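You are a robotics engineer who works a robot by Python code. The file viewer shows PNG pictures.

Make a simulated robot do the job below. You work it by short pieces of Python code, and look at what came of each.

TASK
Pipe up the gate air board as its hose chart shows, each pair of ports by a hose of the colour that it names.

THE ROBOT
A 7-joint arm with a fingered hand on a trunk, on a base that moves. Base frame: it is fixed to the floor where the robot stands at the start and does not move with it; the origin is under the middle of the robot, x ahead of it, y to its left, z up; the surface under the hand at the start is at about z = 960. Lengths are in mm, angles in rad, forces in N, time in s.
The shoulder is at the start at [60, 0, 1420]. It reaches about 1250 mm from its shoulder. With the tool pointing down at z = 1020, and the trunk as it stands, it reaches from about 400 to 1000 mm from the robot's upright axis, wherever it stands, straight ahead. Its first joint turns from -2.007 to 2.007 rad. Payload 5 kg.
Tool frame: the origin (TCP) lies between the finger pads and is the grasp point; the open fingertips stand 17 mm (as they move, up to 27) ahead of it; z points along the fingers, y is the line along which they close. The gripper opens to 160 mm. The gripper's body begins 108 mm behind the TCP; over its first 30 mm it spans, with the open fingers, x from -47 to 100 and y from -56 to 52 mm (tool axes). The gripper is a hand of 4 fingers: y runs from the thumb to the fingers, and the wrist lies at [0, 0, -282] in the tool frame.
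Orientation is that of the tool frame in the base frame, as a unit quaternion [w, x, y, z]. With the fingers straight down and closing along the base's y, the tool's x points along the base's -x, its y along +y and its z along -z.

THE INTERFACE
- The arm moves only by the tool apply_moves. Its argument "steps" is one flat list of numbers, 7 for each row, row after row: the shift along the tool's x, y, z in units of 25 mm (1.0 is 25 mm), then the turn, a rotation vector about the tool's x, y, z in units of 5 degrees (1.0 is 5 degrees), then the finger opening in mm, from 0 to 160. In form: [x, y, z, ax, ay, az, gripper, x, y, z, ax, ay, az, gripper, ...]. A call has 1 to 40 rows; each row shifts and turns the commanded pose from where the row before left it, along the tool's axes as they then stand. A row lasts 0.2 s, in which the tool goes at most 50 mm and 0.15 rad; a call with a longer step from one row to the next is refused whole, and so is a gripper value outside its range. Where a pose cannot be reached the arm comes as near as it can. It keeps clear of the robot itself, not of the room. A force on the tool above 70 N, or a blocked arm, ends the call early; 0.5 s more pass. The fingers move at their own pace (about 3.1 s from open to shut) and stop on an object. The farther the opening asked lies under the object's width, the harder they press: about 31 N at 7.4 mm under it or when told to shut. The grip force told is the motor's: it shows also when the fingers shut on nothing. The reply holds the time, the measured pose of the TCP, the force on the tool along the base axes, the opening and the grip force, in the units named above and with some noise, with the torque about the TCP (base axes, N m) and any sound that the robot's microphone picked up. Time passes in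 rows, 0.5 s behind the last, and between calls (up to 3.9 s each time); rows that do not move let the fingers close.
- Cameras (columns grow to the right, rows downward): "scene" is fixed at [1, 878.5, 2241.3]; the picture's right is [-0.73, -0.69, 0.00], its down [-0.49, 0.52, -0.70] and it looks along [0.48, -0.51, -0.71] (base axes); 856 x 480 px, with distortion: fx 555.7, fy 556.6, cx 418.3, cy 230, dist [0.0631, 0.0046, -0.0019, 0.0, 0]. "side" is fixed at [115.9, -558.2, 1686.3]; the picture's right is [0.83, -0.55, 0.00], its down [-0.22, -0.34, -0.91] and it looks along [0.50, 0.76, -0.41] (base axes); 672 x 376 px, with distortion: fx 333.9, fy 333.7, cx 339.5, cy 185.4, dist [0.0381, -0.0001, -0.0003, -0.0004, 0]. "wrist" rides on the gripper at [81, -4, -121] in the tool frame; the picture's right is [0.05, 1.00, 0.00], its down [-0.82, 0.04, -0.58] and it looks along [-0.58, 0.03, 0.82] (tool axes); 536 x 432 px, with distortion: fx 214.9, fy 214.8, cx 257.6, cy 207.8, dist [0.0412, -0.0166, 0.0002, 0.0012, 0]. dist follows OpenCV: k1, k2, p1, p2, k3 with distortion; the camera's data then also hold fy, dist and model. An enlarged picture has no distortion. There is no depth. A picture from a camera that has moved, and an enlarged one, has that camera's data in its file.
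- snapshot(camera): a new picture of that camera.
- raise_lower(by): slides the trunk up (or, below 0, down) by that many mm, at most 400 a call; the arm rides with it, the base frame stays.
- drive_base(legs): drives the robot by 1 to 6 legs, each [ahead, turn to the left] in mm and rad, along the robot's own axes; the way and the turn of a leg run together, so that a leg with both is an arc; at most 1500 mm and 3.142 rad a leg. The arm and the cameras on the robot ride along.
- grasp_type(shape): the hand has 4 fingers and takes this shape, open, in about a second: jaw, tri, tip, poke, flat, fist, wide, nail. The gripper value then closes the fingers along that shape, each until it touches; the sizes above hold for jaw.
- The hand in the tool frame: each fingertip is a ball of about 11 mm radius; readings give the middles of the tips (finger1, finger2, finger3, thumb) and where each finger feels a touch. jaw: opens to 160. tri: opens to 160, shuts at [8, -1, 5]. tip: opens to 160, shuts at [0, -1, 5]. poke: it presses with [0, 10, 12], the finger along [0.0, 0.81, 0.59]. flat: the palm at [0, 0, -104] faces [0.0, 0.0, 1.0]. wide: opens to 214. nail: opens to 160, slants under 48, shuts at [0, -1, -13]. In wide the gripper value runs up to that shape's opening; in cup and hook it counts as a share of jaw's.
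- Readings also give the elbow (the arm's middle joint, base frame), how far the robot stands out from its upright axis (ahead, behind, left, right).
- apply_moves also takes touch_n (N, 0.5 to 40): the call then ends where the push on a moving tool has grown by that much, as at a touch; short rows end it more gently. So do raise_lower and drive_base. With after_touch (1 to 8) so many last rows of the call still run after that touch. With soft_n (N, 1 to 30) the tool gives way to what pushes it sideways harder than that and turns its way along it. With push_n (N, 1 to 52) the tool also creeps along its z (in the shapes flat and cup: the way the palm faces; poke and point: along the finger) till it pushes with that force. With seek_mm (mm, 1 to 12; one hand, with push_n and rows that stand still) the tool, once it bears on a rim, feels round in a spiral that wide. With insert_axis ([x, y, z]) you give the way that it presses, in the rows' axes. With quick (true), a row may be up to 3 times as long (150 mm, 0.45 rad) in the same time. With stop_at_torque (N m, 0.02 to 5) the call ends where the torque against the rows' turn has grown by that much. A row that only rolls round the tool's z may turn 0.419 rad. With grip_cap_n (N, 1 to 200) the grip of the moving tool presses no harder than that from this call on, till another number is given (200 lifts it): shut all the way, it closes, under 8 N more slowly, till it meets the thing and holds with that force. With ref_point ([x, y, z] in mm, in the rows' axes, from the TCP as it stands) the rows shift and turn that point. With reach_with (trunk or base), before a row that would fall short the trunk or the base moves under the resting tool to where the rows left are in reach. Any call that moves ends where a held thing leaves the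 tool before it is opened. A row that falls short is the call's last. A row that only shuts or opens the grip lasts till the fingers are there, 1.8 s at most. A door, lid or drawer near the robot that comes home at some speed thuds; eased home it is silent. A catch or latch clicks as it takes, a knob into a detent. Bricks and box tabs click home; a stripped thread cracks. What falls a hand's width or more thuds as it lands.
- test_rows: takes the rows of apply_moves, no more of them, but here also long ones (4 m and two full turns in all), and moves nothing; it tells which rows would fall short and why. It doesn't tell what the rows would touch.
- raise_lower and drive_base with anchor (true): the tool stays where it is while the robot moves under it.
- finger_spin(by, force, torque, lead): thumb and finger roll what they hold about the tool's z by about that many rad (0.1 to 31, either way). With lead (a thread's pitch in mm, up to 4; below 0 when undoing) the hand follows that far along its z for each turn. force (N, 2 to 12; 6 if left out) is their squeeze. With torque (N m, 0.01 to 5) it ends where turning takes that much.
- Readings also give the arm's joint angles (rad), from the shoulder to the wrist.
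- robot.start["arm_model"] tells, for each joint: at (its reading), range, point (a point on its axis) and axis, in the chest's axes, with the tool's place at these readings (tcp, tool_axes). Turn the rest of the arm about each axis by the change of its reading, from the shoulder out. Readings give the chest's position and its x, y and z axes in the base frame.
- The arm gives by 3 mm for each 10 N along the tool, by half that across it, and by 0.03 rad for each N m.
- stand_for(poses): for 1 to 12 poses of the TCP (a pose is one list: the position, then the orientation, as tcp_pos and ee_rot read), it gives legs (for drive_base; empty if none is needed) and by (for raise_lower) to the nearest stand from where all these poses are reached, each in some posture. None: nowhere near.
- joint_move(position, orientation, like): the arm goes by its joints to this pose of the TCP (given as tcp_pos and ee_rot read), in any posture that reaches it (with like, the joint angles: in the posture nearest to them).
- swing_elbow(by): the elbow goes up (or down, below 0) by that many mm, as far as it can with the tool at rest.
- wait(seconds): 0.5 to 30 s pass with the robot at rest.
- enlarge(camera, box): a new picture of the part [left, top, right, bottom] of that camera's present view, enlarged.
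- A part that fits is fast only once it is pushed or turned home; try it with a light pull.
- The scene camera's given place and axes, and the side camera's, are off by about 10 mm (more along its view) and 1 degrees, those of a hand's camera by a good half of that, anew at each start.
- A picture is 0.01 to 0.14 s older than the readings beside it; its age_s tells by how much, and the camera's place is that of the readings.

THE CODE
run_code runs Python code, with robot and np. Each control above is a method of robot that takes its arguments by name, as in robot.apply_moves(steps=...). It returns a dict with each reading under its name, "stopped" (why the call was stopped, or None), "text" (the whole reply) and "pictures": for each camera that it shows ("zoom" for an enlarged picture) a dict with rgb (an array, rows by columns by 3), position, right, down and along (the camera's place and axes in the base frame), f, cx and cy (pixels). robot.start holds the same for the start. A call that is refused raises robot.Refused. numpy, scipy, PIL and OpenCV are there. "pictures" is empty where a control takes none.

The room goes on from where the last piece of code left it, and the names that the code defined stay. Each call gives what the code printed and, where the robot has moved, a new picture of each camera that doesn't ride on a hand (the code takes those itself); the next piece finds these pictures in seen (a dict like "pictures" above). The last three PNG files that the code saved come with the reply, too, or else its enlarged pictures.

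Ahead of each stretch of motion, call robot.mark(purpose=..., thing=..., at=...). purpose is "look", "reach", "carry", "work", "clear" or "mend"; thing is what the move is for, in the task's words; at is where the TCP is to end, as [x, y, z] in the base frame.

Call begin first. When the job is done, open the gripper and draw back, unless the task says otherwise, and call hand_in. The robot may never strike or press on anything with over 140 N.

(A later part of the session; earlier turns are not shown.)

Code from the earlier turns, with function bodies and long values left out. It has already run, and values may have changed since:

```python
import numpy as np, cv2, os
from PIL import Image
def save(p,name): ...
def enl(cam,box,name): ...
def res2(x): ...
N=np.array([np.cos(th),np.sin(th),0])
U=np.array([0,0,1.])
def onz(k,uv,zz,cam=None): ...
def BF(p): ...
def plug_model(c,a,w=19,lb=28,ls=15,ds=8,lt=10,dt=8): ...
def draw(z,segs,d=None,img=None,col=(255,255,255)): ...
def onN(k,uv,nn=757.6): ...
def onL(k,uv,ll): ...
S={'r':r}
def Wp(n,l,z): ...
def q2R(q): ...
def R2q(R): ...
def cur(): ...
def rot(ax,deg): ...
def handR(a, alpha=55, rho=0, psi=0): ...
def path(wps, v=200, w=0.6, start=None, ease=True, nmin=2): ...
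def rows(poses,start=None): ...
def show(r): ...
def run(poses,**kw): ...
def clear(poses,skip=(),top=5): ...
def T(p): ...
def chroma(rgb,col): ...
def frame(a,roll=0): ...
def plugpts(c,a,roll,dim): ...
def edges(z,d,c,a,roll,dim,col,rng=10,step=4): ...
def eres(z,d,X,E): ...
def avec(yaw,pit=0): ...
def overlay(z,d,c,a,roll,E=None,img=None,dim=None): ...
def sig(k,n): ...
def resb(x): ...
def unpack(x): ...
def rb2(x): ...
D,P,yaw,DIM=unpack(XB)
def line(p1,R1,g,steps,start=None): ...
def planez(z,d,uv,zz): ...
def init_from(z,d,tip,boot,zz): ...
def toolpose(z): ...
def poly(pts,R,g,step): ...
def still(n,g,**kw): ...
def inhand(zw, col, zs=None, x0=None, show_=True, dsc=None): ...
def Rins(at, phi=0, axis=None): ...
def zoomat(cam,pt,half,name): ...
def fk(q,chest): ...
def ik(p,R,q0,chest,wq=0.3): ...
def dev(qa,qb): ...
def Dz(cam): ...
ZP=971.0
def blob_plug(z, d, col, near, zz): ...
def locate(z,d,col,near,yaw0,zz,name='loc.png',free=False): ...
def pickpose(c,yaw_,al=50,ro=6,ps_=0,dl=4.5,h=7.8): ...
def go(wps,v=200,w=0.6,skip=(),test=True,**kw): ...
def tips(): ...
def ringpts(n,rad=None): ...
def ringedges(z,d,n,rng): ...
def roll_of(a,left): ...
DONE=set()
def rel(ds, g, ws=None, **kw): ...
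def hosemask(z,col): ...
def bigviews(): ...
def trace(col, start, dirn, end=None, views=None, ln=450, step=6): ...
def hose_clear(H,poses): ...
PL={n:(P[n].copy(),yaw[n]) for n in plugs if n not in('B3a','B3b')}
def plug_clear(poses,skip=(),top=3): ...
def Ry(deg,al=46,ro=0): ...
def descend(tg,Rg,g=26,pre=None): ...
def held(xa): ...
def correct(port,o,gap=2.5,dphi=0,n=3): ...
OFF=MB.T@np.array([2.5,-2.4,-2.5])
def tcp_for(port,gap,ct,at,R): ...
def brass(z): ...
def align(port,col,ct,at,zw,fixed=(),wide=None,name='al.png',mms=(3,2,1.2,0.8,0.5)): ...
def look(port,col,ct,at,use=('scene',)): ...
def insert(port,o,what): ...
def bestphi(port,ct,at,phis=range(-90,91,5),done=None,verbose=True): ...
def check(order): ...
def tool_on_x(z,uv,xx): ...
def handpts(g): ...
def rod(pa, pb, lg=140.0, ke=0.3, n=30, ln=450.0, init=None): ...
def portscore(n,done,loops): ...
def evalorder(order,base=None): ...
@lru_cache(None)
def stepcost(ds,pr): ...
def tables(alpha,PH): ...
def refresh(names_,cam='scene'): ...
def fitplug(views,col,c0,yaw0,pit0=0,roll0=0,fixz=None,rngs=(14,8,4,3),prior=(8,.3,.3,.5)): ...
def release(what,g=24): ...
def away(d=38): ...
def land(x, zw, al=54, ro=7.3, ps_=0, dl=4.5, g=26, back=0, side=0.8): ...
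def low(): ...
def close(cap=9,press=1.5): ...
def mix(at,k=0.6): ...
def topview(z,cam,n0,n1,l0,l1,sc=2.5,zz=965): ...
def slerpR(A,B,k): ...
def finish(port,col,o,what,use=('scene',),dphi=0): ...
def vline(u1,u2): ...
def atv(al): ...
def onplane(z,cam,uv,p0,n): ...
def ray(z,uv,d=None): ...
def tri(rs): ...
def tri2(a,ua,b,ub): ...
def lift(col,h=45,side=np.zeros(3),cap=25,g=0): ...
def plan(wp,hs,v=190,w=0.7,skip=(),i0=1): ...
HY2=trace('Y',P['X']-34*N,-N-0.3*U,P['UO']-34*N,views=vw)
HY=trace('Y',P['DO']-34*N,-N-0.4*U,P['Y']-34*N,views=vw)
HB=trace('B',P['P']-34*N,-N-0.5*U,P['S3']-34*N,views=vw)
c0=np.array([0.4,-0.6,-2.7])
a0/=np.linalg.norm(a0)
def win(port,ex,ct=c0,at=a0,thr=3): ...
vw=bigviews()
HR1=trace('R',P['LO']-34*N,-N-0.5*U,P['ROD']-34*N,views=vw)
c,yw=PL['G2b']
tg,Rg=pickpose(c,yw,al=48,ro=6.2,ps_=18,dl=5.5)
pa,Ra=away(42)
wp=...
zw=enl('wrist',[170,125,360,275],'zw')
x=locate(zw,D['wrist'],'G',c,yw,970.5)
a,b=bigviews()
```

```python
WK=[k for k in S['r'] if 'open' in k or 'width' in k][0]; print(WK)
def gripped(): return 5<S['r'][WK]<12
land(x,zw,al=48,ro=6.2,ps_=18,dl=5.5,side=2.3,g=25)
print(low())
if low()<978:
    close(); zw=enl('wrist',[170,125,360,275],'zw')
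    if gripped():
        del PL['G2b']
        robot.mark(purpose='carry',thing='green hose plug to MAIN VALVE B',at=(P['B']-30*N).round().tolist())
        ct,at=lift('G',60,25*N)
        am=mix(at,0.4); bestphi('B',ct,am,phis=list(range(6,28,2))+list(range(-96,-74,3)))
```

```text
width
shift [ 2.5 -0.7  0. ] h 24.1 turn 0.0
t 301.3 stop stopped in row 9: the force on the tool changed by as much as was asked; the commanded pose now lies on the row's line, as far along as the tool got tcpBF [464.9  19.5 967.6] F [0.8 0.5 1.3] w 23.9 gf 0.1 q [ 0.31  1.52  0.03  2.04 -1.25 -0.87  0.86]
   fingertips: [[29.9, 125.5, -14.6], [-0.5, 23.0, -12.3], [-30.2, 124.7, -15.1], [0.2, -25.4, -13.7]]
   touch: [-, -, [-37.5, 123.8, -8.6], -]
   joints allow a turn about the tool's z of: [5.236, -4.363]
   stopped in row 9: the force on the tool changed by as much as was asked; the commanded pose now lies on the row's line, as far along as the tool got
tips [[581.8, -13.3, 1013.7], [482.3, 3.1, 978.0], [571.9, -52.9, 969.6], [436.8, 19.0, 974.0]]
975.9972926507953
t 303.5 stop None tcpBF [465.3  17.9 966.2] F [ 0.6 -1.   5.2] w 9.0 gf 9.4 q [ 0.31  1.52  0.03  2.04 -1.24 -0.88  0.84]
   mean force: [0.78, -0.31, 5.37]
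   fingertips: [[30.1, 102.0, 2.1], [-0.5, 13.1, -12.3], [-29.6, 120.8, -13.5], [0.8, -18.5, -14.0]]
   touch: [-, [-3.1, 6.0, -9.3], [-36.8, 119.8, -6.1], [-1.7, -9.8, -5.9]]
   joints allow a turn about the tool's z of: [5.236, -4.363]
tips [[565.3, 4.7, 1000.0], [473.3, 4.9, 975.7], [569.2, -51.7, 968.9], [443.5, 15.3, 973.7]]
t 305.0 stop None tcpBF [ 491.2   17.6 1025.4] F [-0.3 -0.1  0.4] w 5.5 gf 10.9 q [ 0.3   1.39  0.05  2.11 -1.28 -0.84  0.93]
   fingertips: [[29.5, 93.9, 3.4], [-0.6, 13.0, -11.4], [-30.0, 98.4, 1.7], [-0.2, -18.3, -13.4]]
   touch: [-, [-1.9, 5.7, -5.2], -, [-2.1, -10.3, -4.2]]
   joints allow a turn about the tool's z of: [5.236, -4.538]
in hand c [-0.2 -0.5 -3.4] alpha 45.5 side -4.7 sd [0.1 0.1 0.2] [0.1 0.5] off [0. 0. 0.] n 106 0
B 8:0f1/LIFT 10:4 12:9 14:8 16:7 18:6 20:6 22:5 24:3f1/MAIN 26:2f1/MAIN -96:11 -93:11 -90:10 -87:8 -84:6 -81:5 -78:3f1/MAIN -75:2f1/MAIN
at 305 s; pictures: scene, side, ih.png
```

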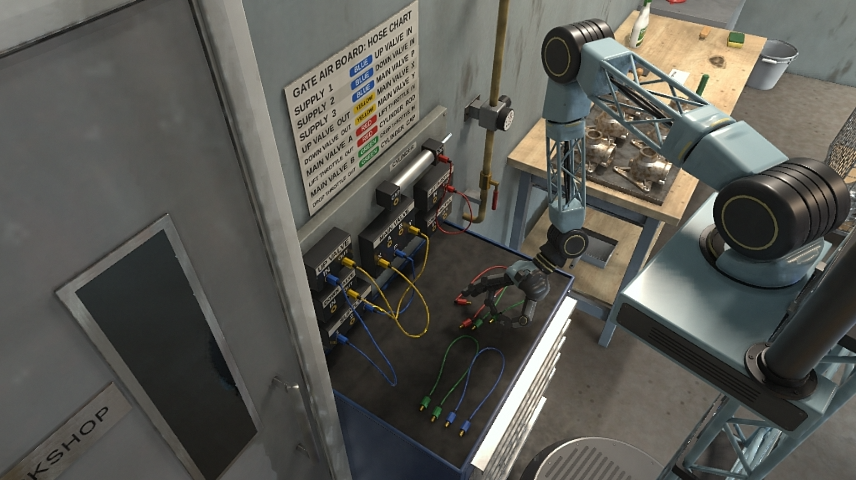

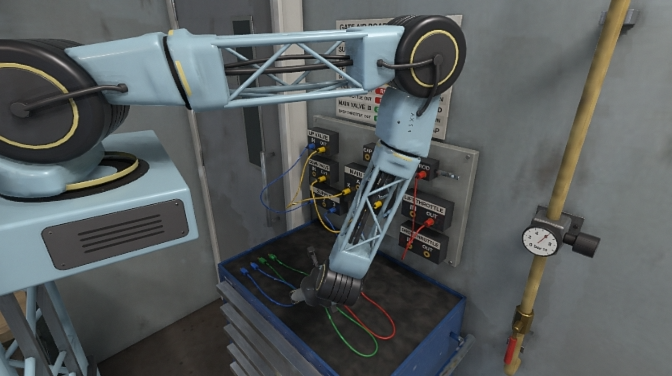

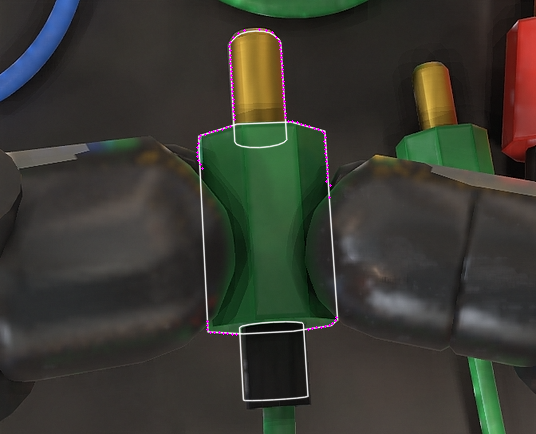

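```python
phi=14; Ri=Rins(am,phi); pre=tcp_for('B',9,ct,am,Ri)+1*U; p_,R_=cur()
wp=[(Wp(545,20,1130),slerpR(R_,Ri,0.45),0),(Wp(630,42,1228),slerpR(R_,Ri,0.95),0),(pre-35*N+2*U,Ri,0),(pre,Ri,0)]
ps=plan(wp,dict(Y2=HY2,Y1=HY,R1=HR1,B3=HB),v=180,w=0.7)
go(wp,v=180,w=0.7)
o1,o2=look('B','G',ct,am,use=('side',))
a,b=bigviews(); save(a,'a.png')
```

```text
rows 14
Y2 [((30, 12, 4), 'th'), ((76, 12, 14), 'palm')]
Y1 [((30, 12, 75), 'f2'), ((34, 11, 72), 'nail')]
R1 [((73, 12, 55), 'f3'), ((78, 11, 61), 'f1')]
B3 [((40, 12, 0), 'th'), ((45, 12, 0), 'nail')]
[((28.4, 12), ('f2', 'Y')), ((32.3, 12), ('nail', 'Y')), ((32.3, 12), ('th', 'X'))]
[((19.7, 12), ('f1', 'MAIN')), ((24.1, 12), ('nail', 'MAIN')), ((25.6, 12), ('f1', 'LIFT'))]
every row is in reach
[((19.7, 13), ('f1', 'MAIN')), ((24.1, 13), ('nail', 'MAIN')), ((25.6, 13), ('f1', 'LIFT'))]
t 308.4 stop None tcpBF [ 727.4   49.2 1227.3] F [0.9 0.9 0.3] w 4.6 gf 11.4 q [-0.01  1.    0.49  2.17  0.68 -1.    0.76]
   fingertips: [[30.0, 93.6, 5.1], [-0.6, 13.0, -11.4], [-29.4, 93.8, 5.9], [-0.2, -18.3, -13.4]]
   touch: [-, [-1.6, 6.3, -3.5], -, [-1.9, -9.8, -3.2]]
   joints allow a turn about the tool's z of: [3.142, -6.283]
   err [-0.3  0.7 -2.3] [-0.39  0.01 -0.48]
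tip-port [-9.27 -0.88 -1.79] yaw 1.5 pitch 4.2 board off [ 3.7 -1.4 -0.3] [(77, {'B': 48}), (0, {'A': 48, 'B': 48})]
tip-port [-9.27 -0.88 -1.79] yaw 1.5 pitch 4.2 board off [ 3.7 -1.4 -0.3] [(77, {'B': 48}), (0, {'A': 48, 'B': 48}), (0, {})]
at 309 s; pictures: scene, side, al.png, a.png
```

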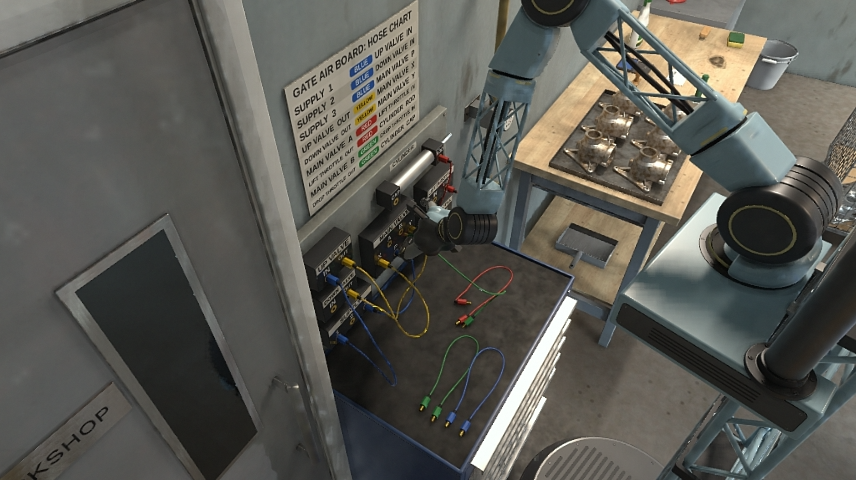

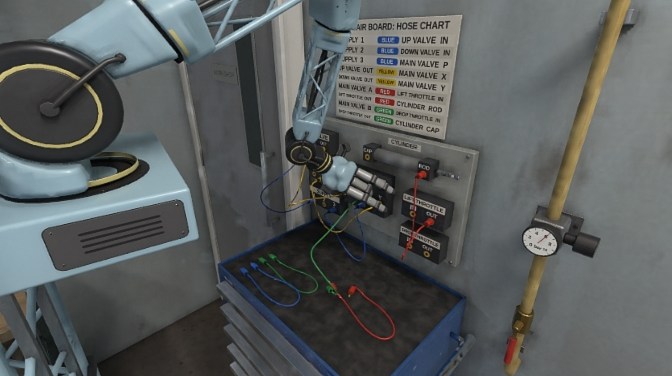

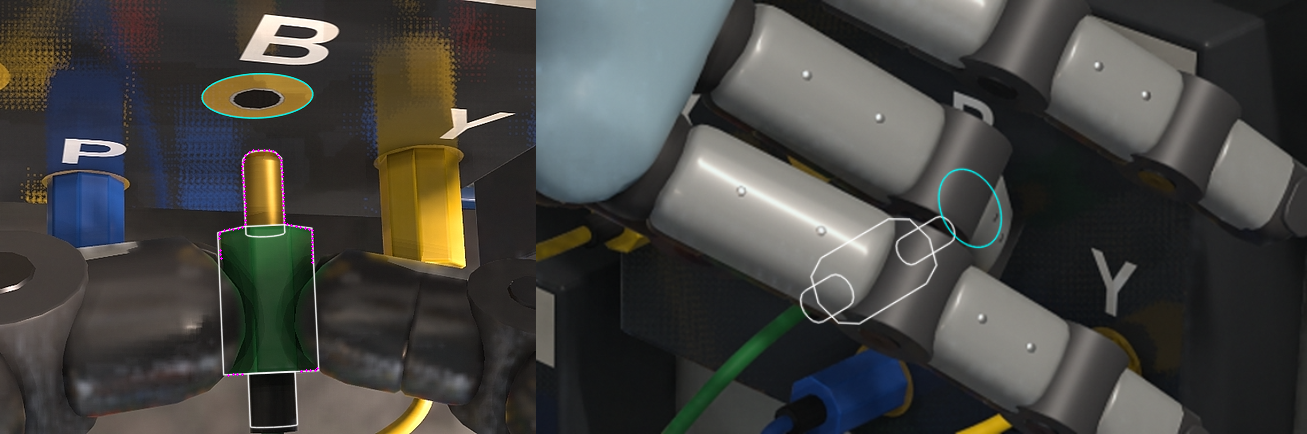

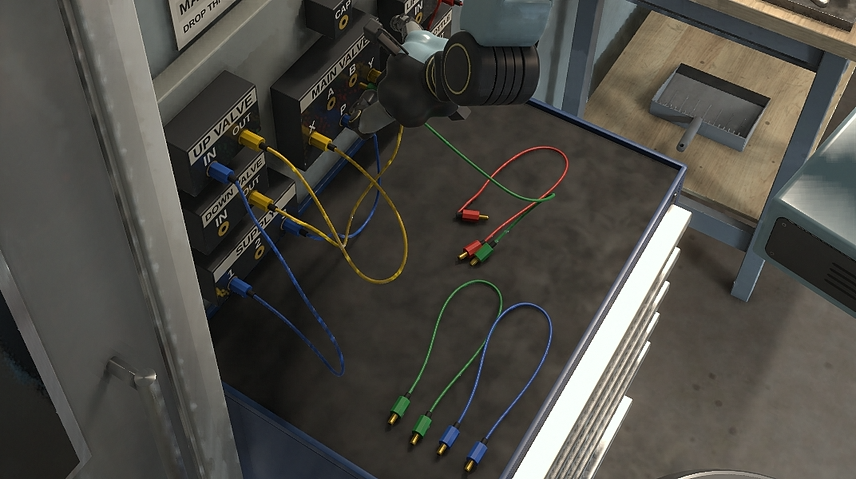

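```python
ct,at=held(o1[2])
o1,o2=look('B','G',ct,at,use=('scene',)); print(held(o2[2]))
```

```text
tip-port [-9.17 -0.5  -1.79] yaw 1.7 pitch 4.4 board off [ 3.5 -1.5  0. ] [(74, {'B': 48}), (0, {'A': 48, 'B': 48})]
ray shift 2.1 score 41
tip-port [-8.94 -0.84 -2.85] yaw 1.1 pitch 4.1 board off [ 3.4 -1.5  0.3] [(77, {'B': 48}), (0, {'A': 48, 'B': 48}), (45, {})]
(array([ 0.28329207, -0.36897499, -2.96967696]), array([ 0.77164051, -0.06461807,  0.63250304]))
at 309 s; pictures: al.png
```

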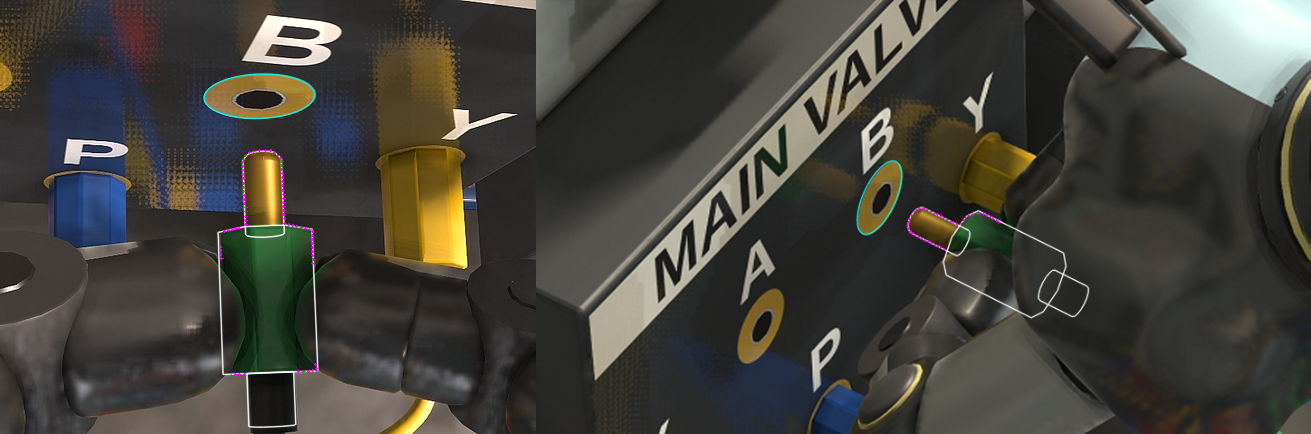

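```python
ct,at=held(o2[2]); bestphi('B',ct,at,phis=list(range(6,28,2)))
for ph in (12,16,20):
    R=Rins(at,ph); clear([(tcp_for('B',-15,ct,at,R)-OFF,R,0)],top=7)
```

```text
B 8:-1f1/LIFT 10:3f1/LIFT 12:4cam/CYL 14:4 16:5 18:5 20:5 22:5 24:4f1/MAIN 26:2f1/MAIN
[((2.8, 0), ('nail', 'MAIN')), ((3.5, 0), ('cam', 'CYL')), ((5.4, 0), ('th', 'MAIN')), ((7.5, 0), ('f2', 'MAIN')), ((8.0, 0), ('f1', 'MAIN')), ((23.4, 0), ('f1', 'plate')), ((23.9, 0), ('f1', 'CYL'))]
[((2.8, 0), ('nail', 'MAIN')), ((5.3, 0), ('f1', 'MAIN')), ((5.4, 0), ('th', 'MAIN')), ((6.5, 0), ('cam', 'CYL')), ((7.5, 0), ('f2', 'MAIN')), ((21.1, 0), ('f1', 'CYL')), ((23.4, 0), ('f1', 'plate'))]
[((2.8, 0), ('nail', 'MAIN')), ((4.8, 0), ('f1', 'MAIN')), ((5.4, 0), ('th', 'MAIN')), ((7.5, 0), ('f2', 'MAIN')), ((12.6, 0), ('cam', 'CYL')), ((18.4, 0), ('f1', 'CYL')), ((23.4, 0), ('f1', 'plate'))]
at 309 s; pictures: none, as the robot has not moved
```

```python
o1,o2=finish('B','G',o2,('green','MAIN VALVE B'),use=('scene',),dphi=2)
print(DONE)
```

```text
held [ 0.3 -0.4 -3. ] alpha 39.3 move [5.7 1.2 4.6] turn 4.7
t 310.0 stop None tcpBF [ 733.8   50.1 1233.5] F [-0.2 -0.1 -0.2] w 5.3 gf 10.7 q [-0.04  0.97  0.48  2.13  0.83 -0.93  0.65]
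   fingertips: [[29.7, 94.2, 4.7], [-0.6, 13.0, -11.4], [-29.3, 94.1, 3.4], [0.2, -17.0, -13.9]]
   touch: [-, [-3.0, 6.1, -3.3], -, [-1.9, -8.7, -3.2]]
   joints allow a turn about the tool's z of: [3.142, -6.283]
tip-port [-3.69  1.61  1.8 ] yaw 0.4 pitch -0.1 board off [ 2.2 -1.2  0.1] [(71, {'B': 45}), (0, {'A': 48, 'B': 43})]
ray shift 1.4 score 28
tip-port [-3.42  1.34  0.76] yaw 0.5 pitch 0.4 board off [ 2.1 -1.   0.7] [(72, {'B': 45}), (0, {'A': 48, 'B': 43}), (30, {})]
NOT INSERTED
{'UO', 'P', 'Y', 'LO', 'S1', 'X', 'DO', 'UI', 'S3', 'ROD'}
at 310 s; pictures: scene, side, al.png
```

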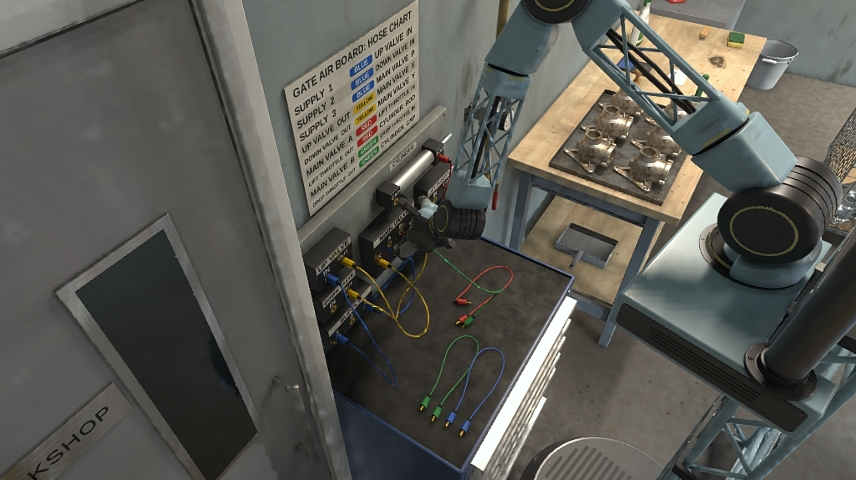

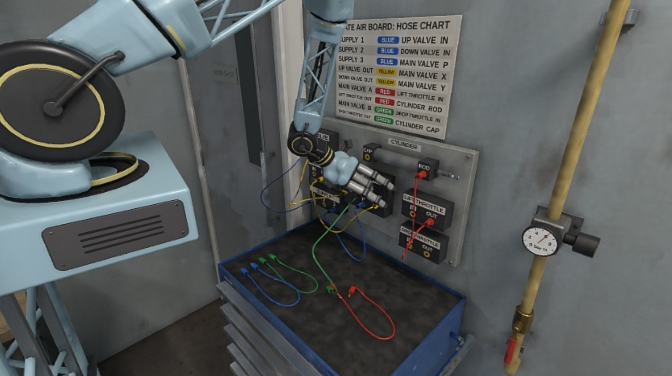

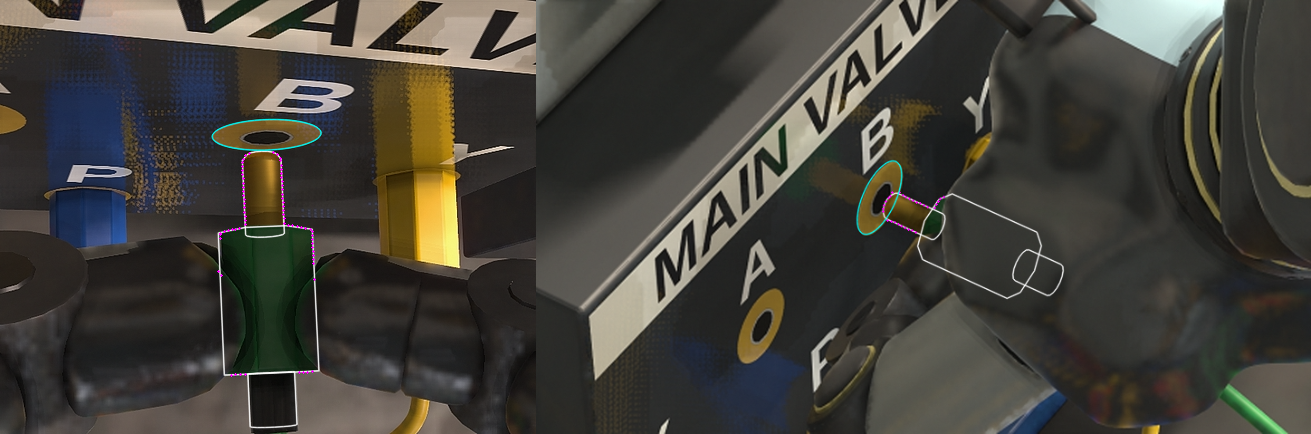

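```python
insert('B',o2,('green','MAIN VALVE B'))
zs=zoomat('scene',Wp(570,10,971),40,'zs'); zd=zoomat('side',Wp(570,0,980),36,'zd')
```

```text
t 312.0 stop None tcpBF [ 742.9   49.8 1232. ] F [-2.1  1.2 -1. ] w 5.2 gf 25.1 q [-0.04  0.98  0.47  2.1   0.84 -0.91  0.63]
   fingertips: [[29.7, 94.2, 4.7], [-0.6, 13.0, -11.4], [-29.3, 94.1, 3.4], [0.2, -17.0, -13.9]]
   touch: [-, [-3.5, 6.1, -2.6], -, [-2.0, -9.4, -2.2]]
   joints allow a turn about the tool's z of: [3.142, -6.283]
depth 5.7
t 313.9 stop None tcpBF [ 752.4   49.6 1234. ] F [-17.1   0.2  -3.5] w 5.1 gf 25.4 q [-0.04  0.98  0.47  2.08  0.85 -0.89  0.62]
   fingertips: [[29.8, 94.3, 4.6], [-0.6, 13.0, -11.4], [-29.3, 94.1, 3.4], [0.2, -17.0, -13.9]]
   touch: [[33.9, 77.6, -22.8], [-3.7, 5.7, -2.3], -, [-2.3, -10.5, -1.6]]
   joints allow a turn about the tool's z of: [3.316, -6.283]
   heard: snap
depth 15.1
SNAP B
at 314 s; pictures: scene, side, zw.png, zs.png, zd.png
```

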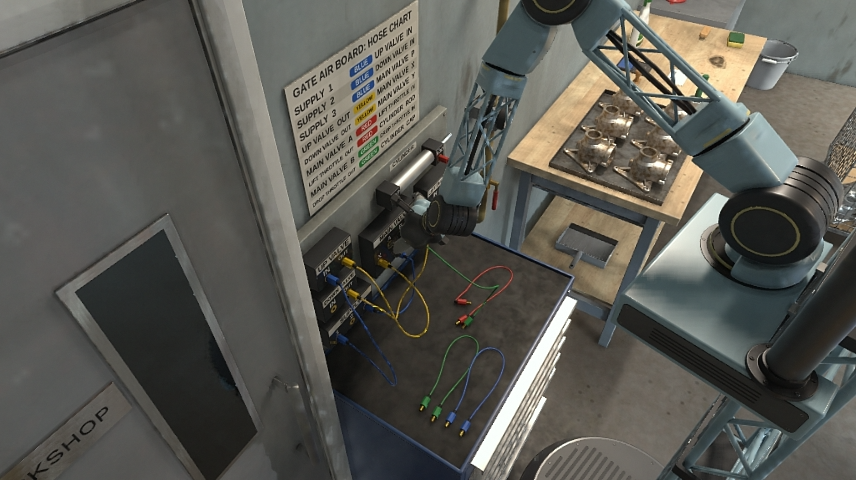

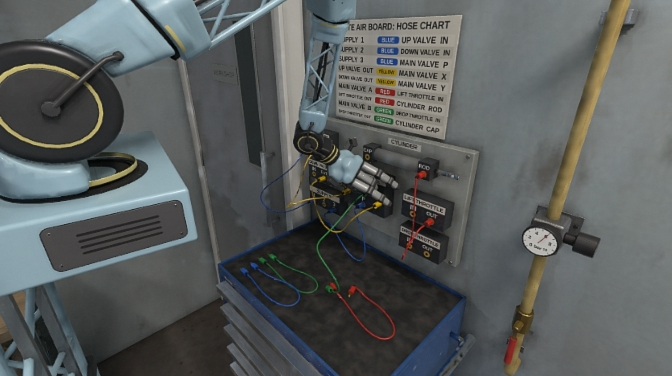

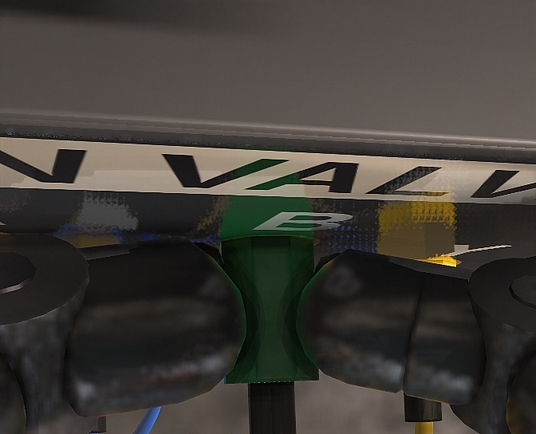

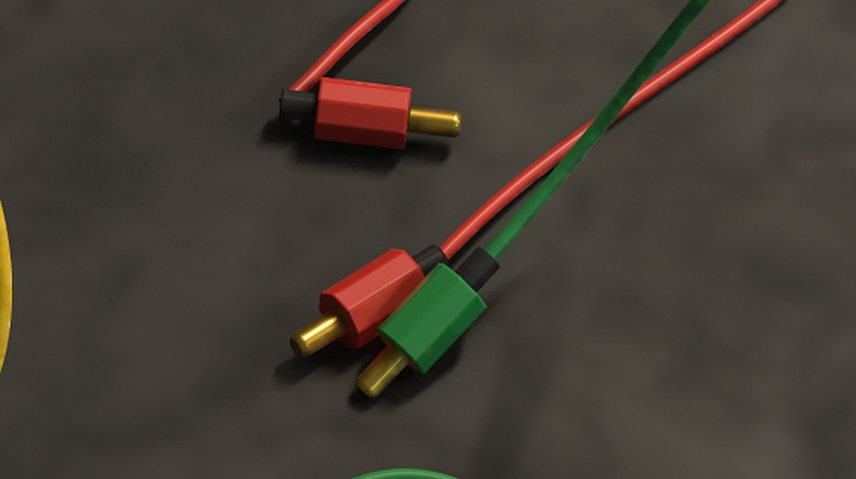

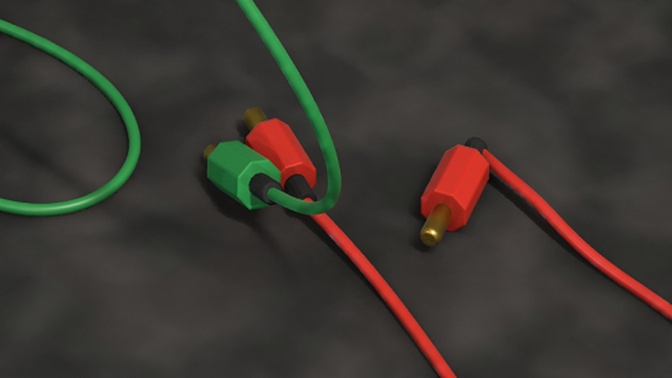

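```python
cg=tri2(zs,(433,318),zd,(240,174)); print(BF(cg))
xg,Es,inf=fitplug([(zs,D['scene']),(zd,D['side'])],'G',cg,np.radians(85),rngs=(14,9,6,4,3)); print(BF(xg[:3]),np.degrees(xg[3:]).round(1),inf)
Image.fromarray(np.hstack([overlay(zs,D['scene'],xg[:3],avec(xg[3],xg[4]),xg[5],Es[0])[:378],overlay(zd,D['side'],xg[:3],avec(xg[3],xg[4]),xg[5],Es[1])])).save('o.png')
PL['G2a']=(xg[:3],xg[3]); PL['R2b']=(planez(zs,D['scene'],(372,298),ZP),np.radians(70)); refresh(['R2b','R2a'])
vw=bigviews()
HG2=trace('G',xg[:3]-22*avec(xg[3],xg[4]),-avec(xg[3],xg[4]),P['B']-34*N,views=vw); print(np.array([BF(h) for h in HG2[::4]]).round().tolist())
```

```text
[556.4  32.4 976. ]
[557.1  32.2 975.5] [ 74.4 -21.6   5.4] {'n': 110}
R2b plug [573.7  31.7 971. ] yaw 68.9 pitch -0.2 roll -2.8 inl 74 74
R2a plug [605.7 -18.6 971. ] yaw -156.7 pitch 0.5 roll 3.0 inl 92 94
[[552.0, 12.0, 984.0], [545.0, -6.0, 997.0], [539.0, -23.0, 1013.0], [532.0, -38.0, 1030.0], [522.0, -42.0, 1051.0], [516.0, -34.0, 1073.0], [516.0, -21.0, 1093.0], [515.0, -4.0, 1110.0], [514.0, 13.0, 1127.0], [518.0, 32.0, 1142.0], [532.0, 45.0, 1154.0], [554.0, 49.0, 1163.0], [577.0, 49.0, 1171.0], [599.0, 49.0, 1181.0], [620.0, 50.0, 1191.0], [642.0, 52.0, 1202.0], [663.0, 52.0, 1213.0], [685.0, 51.0, 1223.0], [708.0, 50.0, 1230.0]]
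at 314 s; pictures: o.png, tr.png
```

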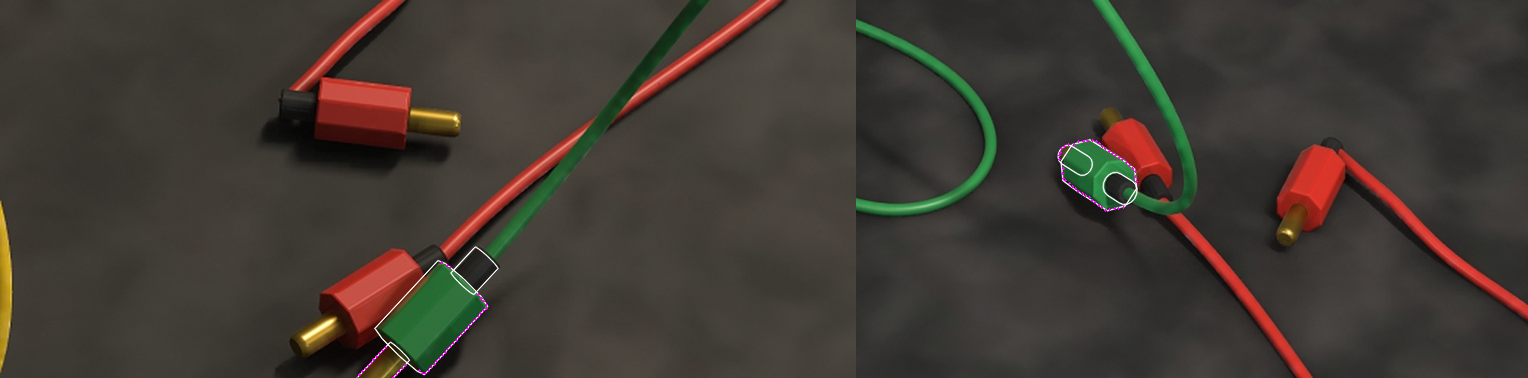

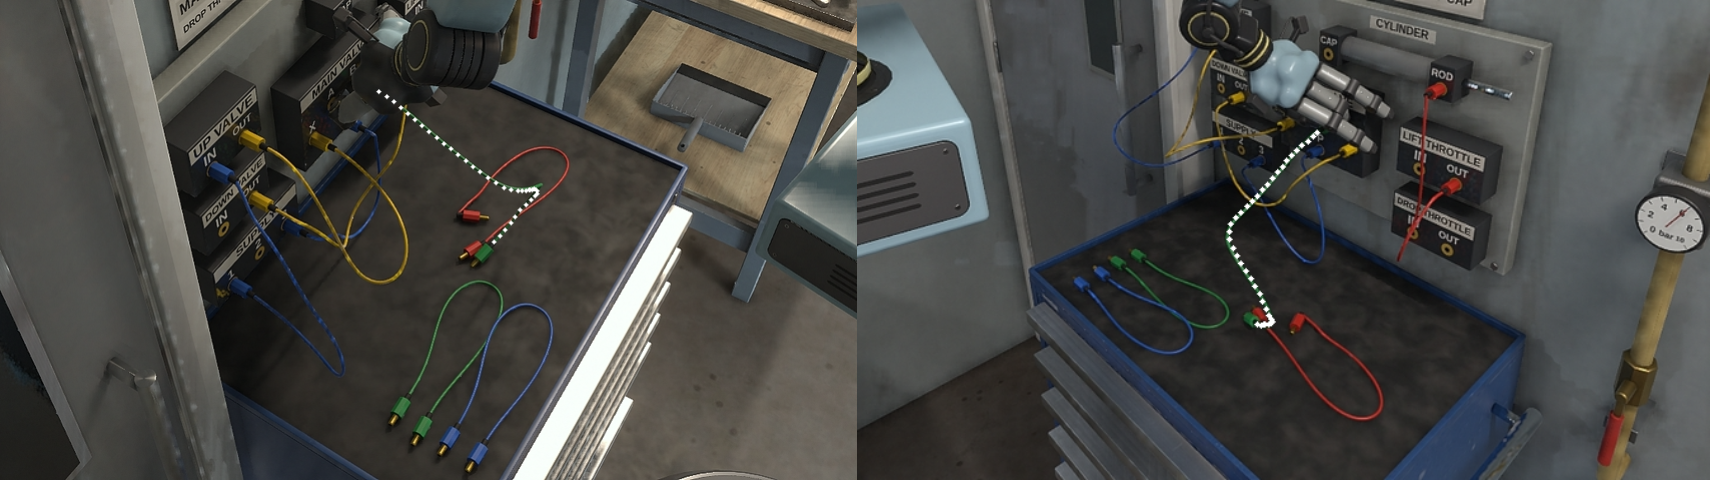

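```python
def airpose(x,al=48,ro=6,ps_=0,dz=-3,xa=0.3,za=-2.8,side=0):
    # the plug's middle is to sit where it sits after a normal pinch
    R=handR(avec(x[3]),al,ro,ps_); c=x[:3]+dz*U
    return c-R@np.array([xa,-1.5+side,za]),R
for al in (44,48,52):
  for ps_ in (0,8,16):
    tg,Rg=airpose(xg,al=al,ps_=ps_); ps=[(tg,Rg,22)]
    print(al,ps_,BF(tg),plug_clear(ps,skip=('G2a',),top=3),hose_clear(HG2[3:],ps)[:3])
tg0,R0=pickpose(xg[:3],xg[3],al=52,ro=6.9,dl=5.5); print(BF(tg0),R0.T@(np.array([xg[0],xg[1],968])-tg0))
```

```text
44 0 [559.3  33.4 970.5] [((-8.2, 0), ('nail', 'R2b')), ((-4.3, 0), ('f2', 'R2b')), ((15.0, 0), ('f2', 'R2a'))] [((-9, 0, 13), 'palm'), ((2, 0, 26), 'cam'), ((17, 0, 14), 'th')]
44 8 [559.4  33.1 970.5] [((-7.0, 0), ('nail', 'R2b')), ((-4.0, 0), ('f2', 'R2b')), ((12.9, 0), ('f2', 'R2a'))] [((-15, 0, 14), 'palm'), ((-3, 0, 24), 'cam'), ((16, 0, 18), 'wr')]
44 16 [559.5  32.8 970.5] [((-4.9, 0), ('nail', 'R2b')), ((-3.2, 0), ('f2', 'R2b')), ((11.0, 0), ('f2', 'R2a'))] [((-7, 0, 24), 'cam'), ((-4, 0, 15), 'palm'), ((12, 0, 12), 'f2')]
48 0 [559.3  33.5 970.6] [((-7.8, 0), ('nail', 'R2b')), ((-4.6, 0), ('f2', 'R2b')), ((13.4, 0), ('f2', 'R2a'))] [((-7, 0, 12), 'palm'), ((0, 0, 24), 'cam'), ((18, 0, 13), 'th')]
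48 8 [559.5  33.2 970.6] [((-7.4, 0), ('nail', 'R2b')), ((-4.2, 0), ('f2', 'R2b')), ((11.4, 0), ('f2', 'R2a'))] [((-11, 0, 13), 'palm'), ((-6, 0, 25), 'cam'), ((20, 0, 10), 'f2')]
48 16 [559.6  32.9 970.6] [((-5.3, 0), ('nail', 'R2b')), ((-3.4, 0), ('f2', 'R2b')), ((10.2, 0), ('f2', 'R2a'))] [((-10, 0, 26), 'cam'), ((-3, 0, 19), 'palm'), ((10, 0, 11), 'f2')]
52 0 [559.3  33.7 970.7] [((-7.3, 0), ('nail', 'R2b')), ((-4.9, 0), ('f2', 'R2b')), ((11.6, 0), ('f2', 'R2a'))] [((-3, 0, 17), 'palm'), ((-3, 0, 26), 'cam'), ((20, 0, 12), 'th')]
52 8 [559.5  33.4 970.7] [((-7.6, 0), ('nail', 'R2b')), ((-4.4, 0), ('f2', 'R2b')), ((9.9, 0), ('f2', 'R2a'))] [((-9, 0, 17), 'palm'), ((-8, 0, 26), 'cam'), ((20, 0, 10), 'f2')]
52 16 [559.6  33.  970.7] [((-5.7, 0), ('nail', 'R2b')), ((-3.5, 0), ('f2', 'R2b')), ((8.7, 0), ('f2', 'R2a'))] [((-11, 0, 24), 'cam'), ((-5, 0, 17), 'palm'), ((10, 0, 11), 'f2')]
[561.1  35.5 968.5] [-2.71582888 -2.93706734 -3.29856175]
at 314 s; pictures: none, as the robot has not moved
```

```python
tg,Rg=airpose(xg,al=50,ro=6.5,ps_=0); ah=avec(xg[3]); pa,Ra=away(42)
st=tg-34*ah+15*U
wp=[(pa,Ra,24),(Wp(635,10,1290),slerpR(Ra,Rg,0.2),24),(Wp(540,-100,1215),slerpR(Ra,Rg,0.7),26),(tg-140*ah+80*U,Rg,30),(tg-95*ah+22*U,Rg,30),(st,Rg,26)]
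ps=plan(wp,dict(G2=HG2[:-6],R1=HR1,Y1=HY,Y2=HY2),skip=('B',))
```

```text
rows 20
G2 [((13, 18, 4), 'f2'), ((13, 18, 4), 'th')]
R1 [((20, 12, 18), 'f1'), ((34, 11, 18), 'f3')]
Y1 [((59, 0, 74), 'nail'), ((61, 0, 75), 'f2')]
Y2 [((46, 0, 0), 'th'), ((82, 0, 0), 'nail')]
[((15.1, 18), ('f2', 'R2a')), ((22.5, 18), ('nail', 'R2b')), ((22.7, 18), ('nail', 'G2a'))]
[((16.6, 18), ('f3', 'tray')), ((18.0, 18), ('nail', 'tray')), ((19.0, 18), ('th', 'tray'))]
every row is in reach
at 314 s; pictures: scene, side
```

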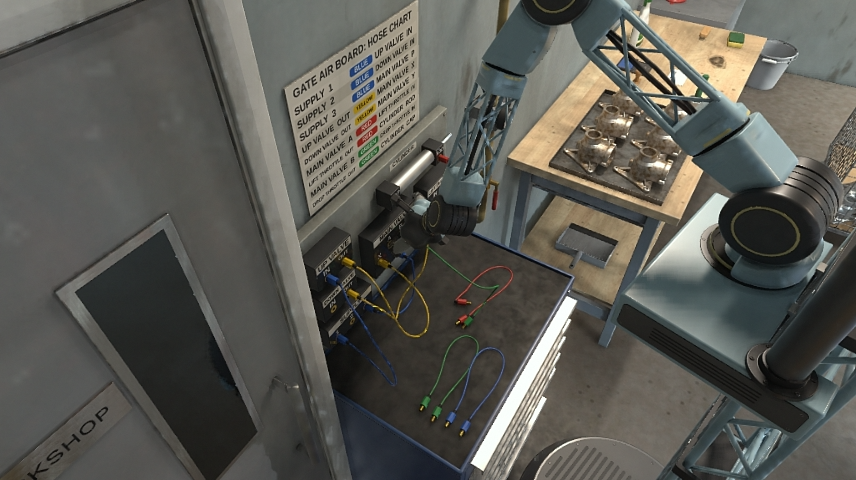

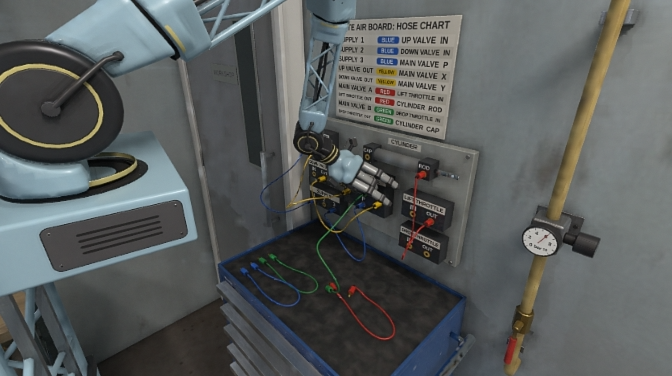

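```python
release('green plug in MAIN VALVE B')
pa,Ra=away(42); wp[0]=(pa,Ra,24)
robot.mark(purpose='reach',thing='other plug of the green hose',at=tg.round().tolist())
go(wp,v=190,w=0.7); tips()
zw=enl('wrist',[170,105,360,255],'zw'); zs=zoomat('scene',xg[:3],36,'zs')
z=robot.snapshot(camera='wrist')['pictures']['wrist']; save(z,'w.png')
```

```text
t 315.9 stop None tcpBF [ 750.8   49.  1234.6] F [ 0.2 -1.1 -0.3] w 24.8 gf 0.1 q [-0.04  0.98  0.47  2.09  0.85 -0.9   0.62]
   fingertips: [[29.6, 123.6, -14.0], [0.5, 22.6, -11.8], [-30.4, 123.1, -13.6], [-0.4, -23.9, -13.4]]
   joints allow a turn about the tool's z of: [3.316, -6.283]
[((9.1, 0), ('nail', 'MAIN')), ((11.6, 0), ('th', 'MAIN')), ((13.8, 0), ('cam', 'CYL'))]
t 321.4 stop None tcpBF [549.7  -2.8 984.3] F [-0.4 -0.3  0.5] w 27.4 gf 0.1 q [ 0.75  1.58  0.47  1.87 -2.04 -0.31  1.36]
   fingertips: [[29.6, 123.6, -14.0], [0.0, 23.9, -11.7], [-30.0, 124.7, -14.8], [0.0, -26.7, -13.7]]
   joints allow a turn about the tool's z of: [1.745, -5.061]
   err [-0.5 -3.6 -1.4] [-0.17  0.05  0.44]
tips [[667.0, -25.7, 1029.7], [569.5, -17.4, 994.5], [662.8, -65.0, 985.0], [520.4, -5.7, 990.1]]
at 322 s; pictures: scene, side, zw.png, zs.png, w.png
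```

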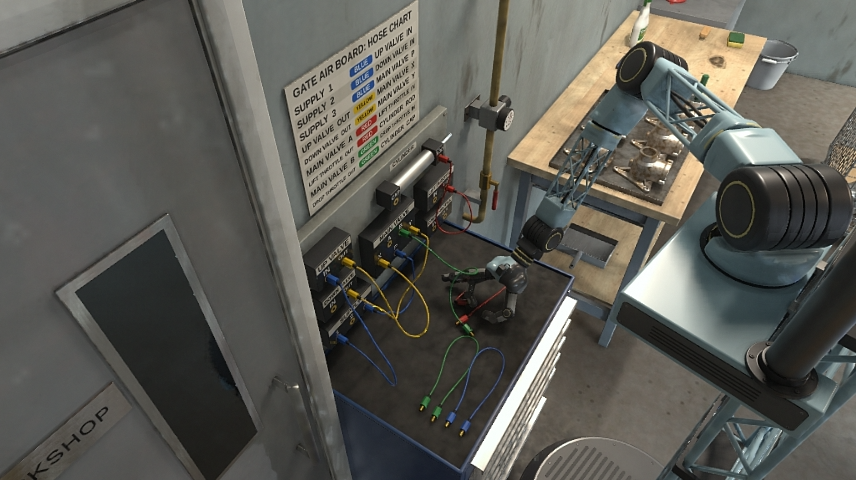

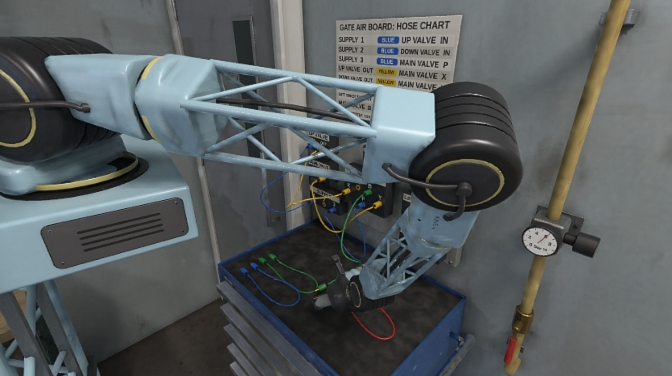

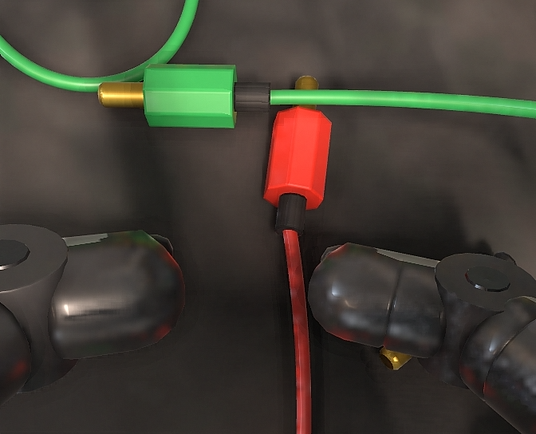

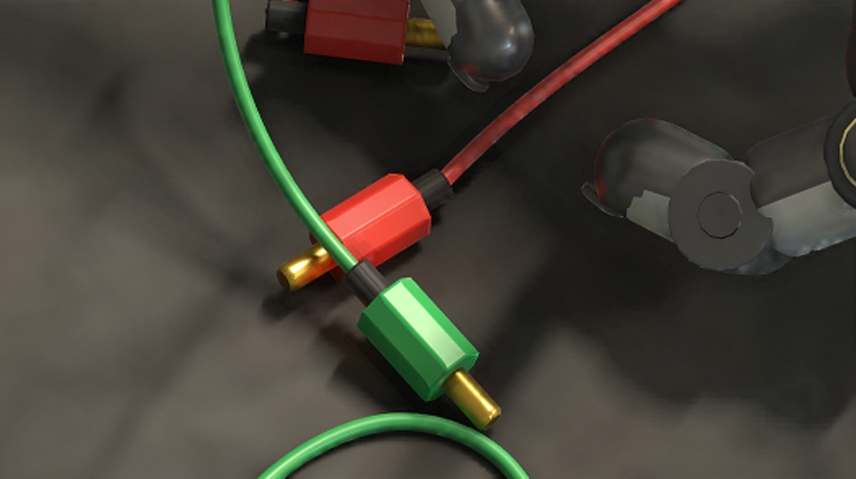

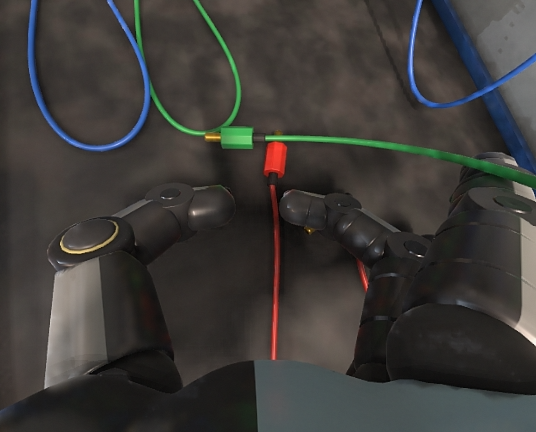

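```python
vw=bigviews(); save(vw[0],'a.png')
cg=planez(zs,D['scene'],(418,340),973)
xg,Es,inf=fitplug([(zs,D['scene']),(zw,D['wrist'])],'G',cg,np.radians(165),rngs=(14,9,6,4,3)); print(BF(xg[:3]),np.degrees(xg[3:]).round(1),inf)
PL['G2a']=(xg[:3],xg[3])
zs2=zoomat('scene',Wp(640,0,1060),70,'zs2'); print(S['r']['text'])
```

```text
[548.3  54.2 972.5] [162.9 -11.4   6.6] {'n': 161}
time: 321.4
tcp_pos: [539.6, 104.9, 984.3]
ee_rot: [-0.25, 0.645, 0.636, 0.342]
ft_force: [-0.3, -0.4, 0.5]
wrist_torque: [0.02, -0.02, 0.02]
width: 27.4
grasp_force: 0.1
shape: nail
fingertips: [[29.6, 123.6, -14.0], [0.0, 23.9, -11.7], [-30.0, 124.7, -14.8], [0.0, -26.7, -13.7]]
joint angles: [0.749, 1.583, 0.469, 1.873, -2.035, -0.314, 1.365]
elbow: [437.9, -325.2, 1567.5]
joints allow a turn about the tool's z of: [1.745, -5.061]
trunk travel left (down, up): [-966.0, 24.0]
robot x, y, heading: [-0.9, 2.1, 0.002]
stands out: [677.0, 310.0, 350.0, 423.0]
chest position: [-0.2, 0.5, 1613.8]
chest axes: [[1.0, 0.0, 0.0002], [0.0, 1.0, 0.0003], [-0.0002, -0.0003, 1.0]]
at 322 s; pictures: a.png, zs2.png
```

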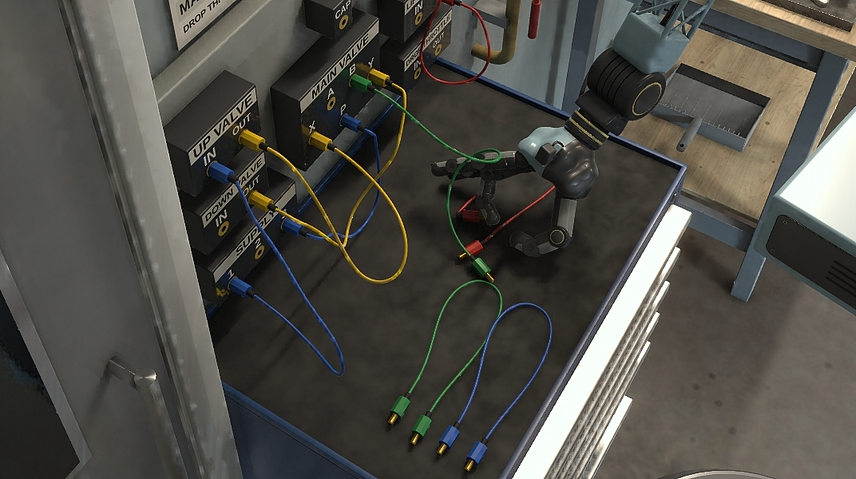

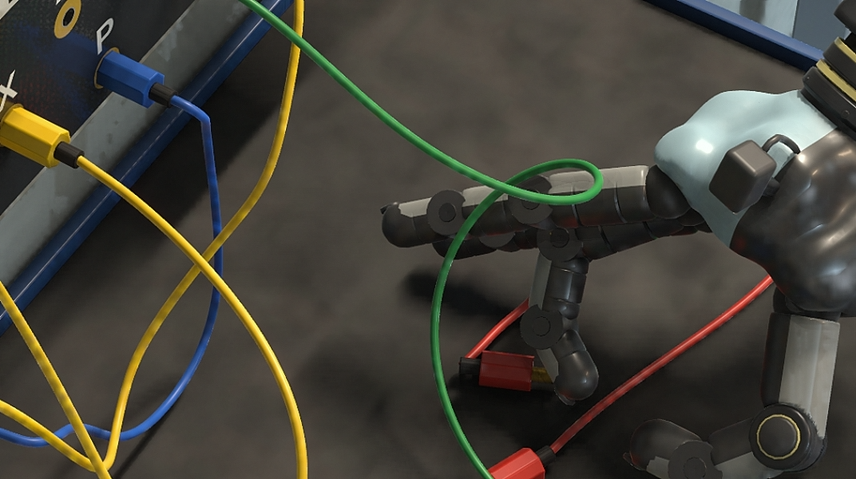

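```python
HG2=trace('G',P['B']-34*N,-N-0.3*U,xg[:3]-22*avec(xg[3],xg[4]),views=vw); print(np.array([BF(h) for h in HG2[::4]]).round().tolist())
im=topview(vw[0],'scene',380,760,-120,380,sc=2,zz=965); Image.fromarray(im).save('tv.png'); save(vw[1],'b.png')
```

```text
[[724.0, 52.0, 1233.0], [701.0, 51.0, 1227.0], [680.0, 48.0, 1215.0], [661.0, 45.0, 1200.0], [642.0, 42.0, 1186.0], [625.0, 36.0, 1171.0], [609.0, 28.0, 1155.0], [594.0, 15.0, 1142.0], [580.0, -0.0, 1129.0], [574.0, -18.0, 1115.0], [587.0, -28.0, 1098.0], [606.0, -32.0, 1084.0], [626.0, -32.0, 1071.0], [636.0, -22.0, 1052.0], [638.0, -6.0, 1035.0], [630.0, 10.0, 1019.0], [618.0, 23.0, 1004.0], [602.0, 35.0, 990.0], [582.0, 44.0, 979.0]]
at 322 s; pictures: tr.png, tv.png, b.png
```

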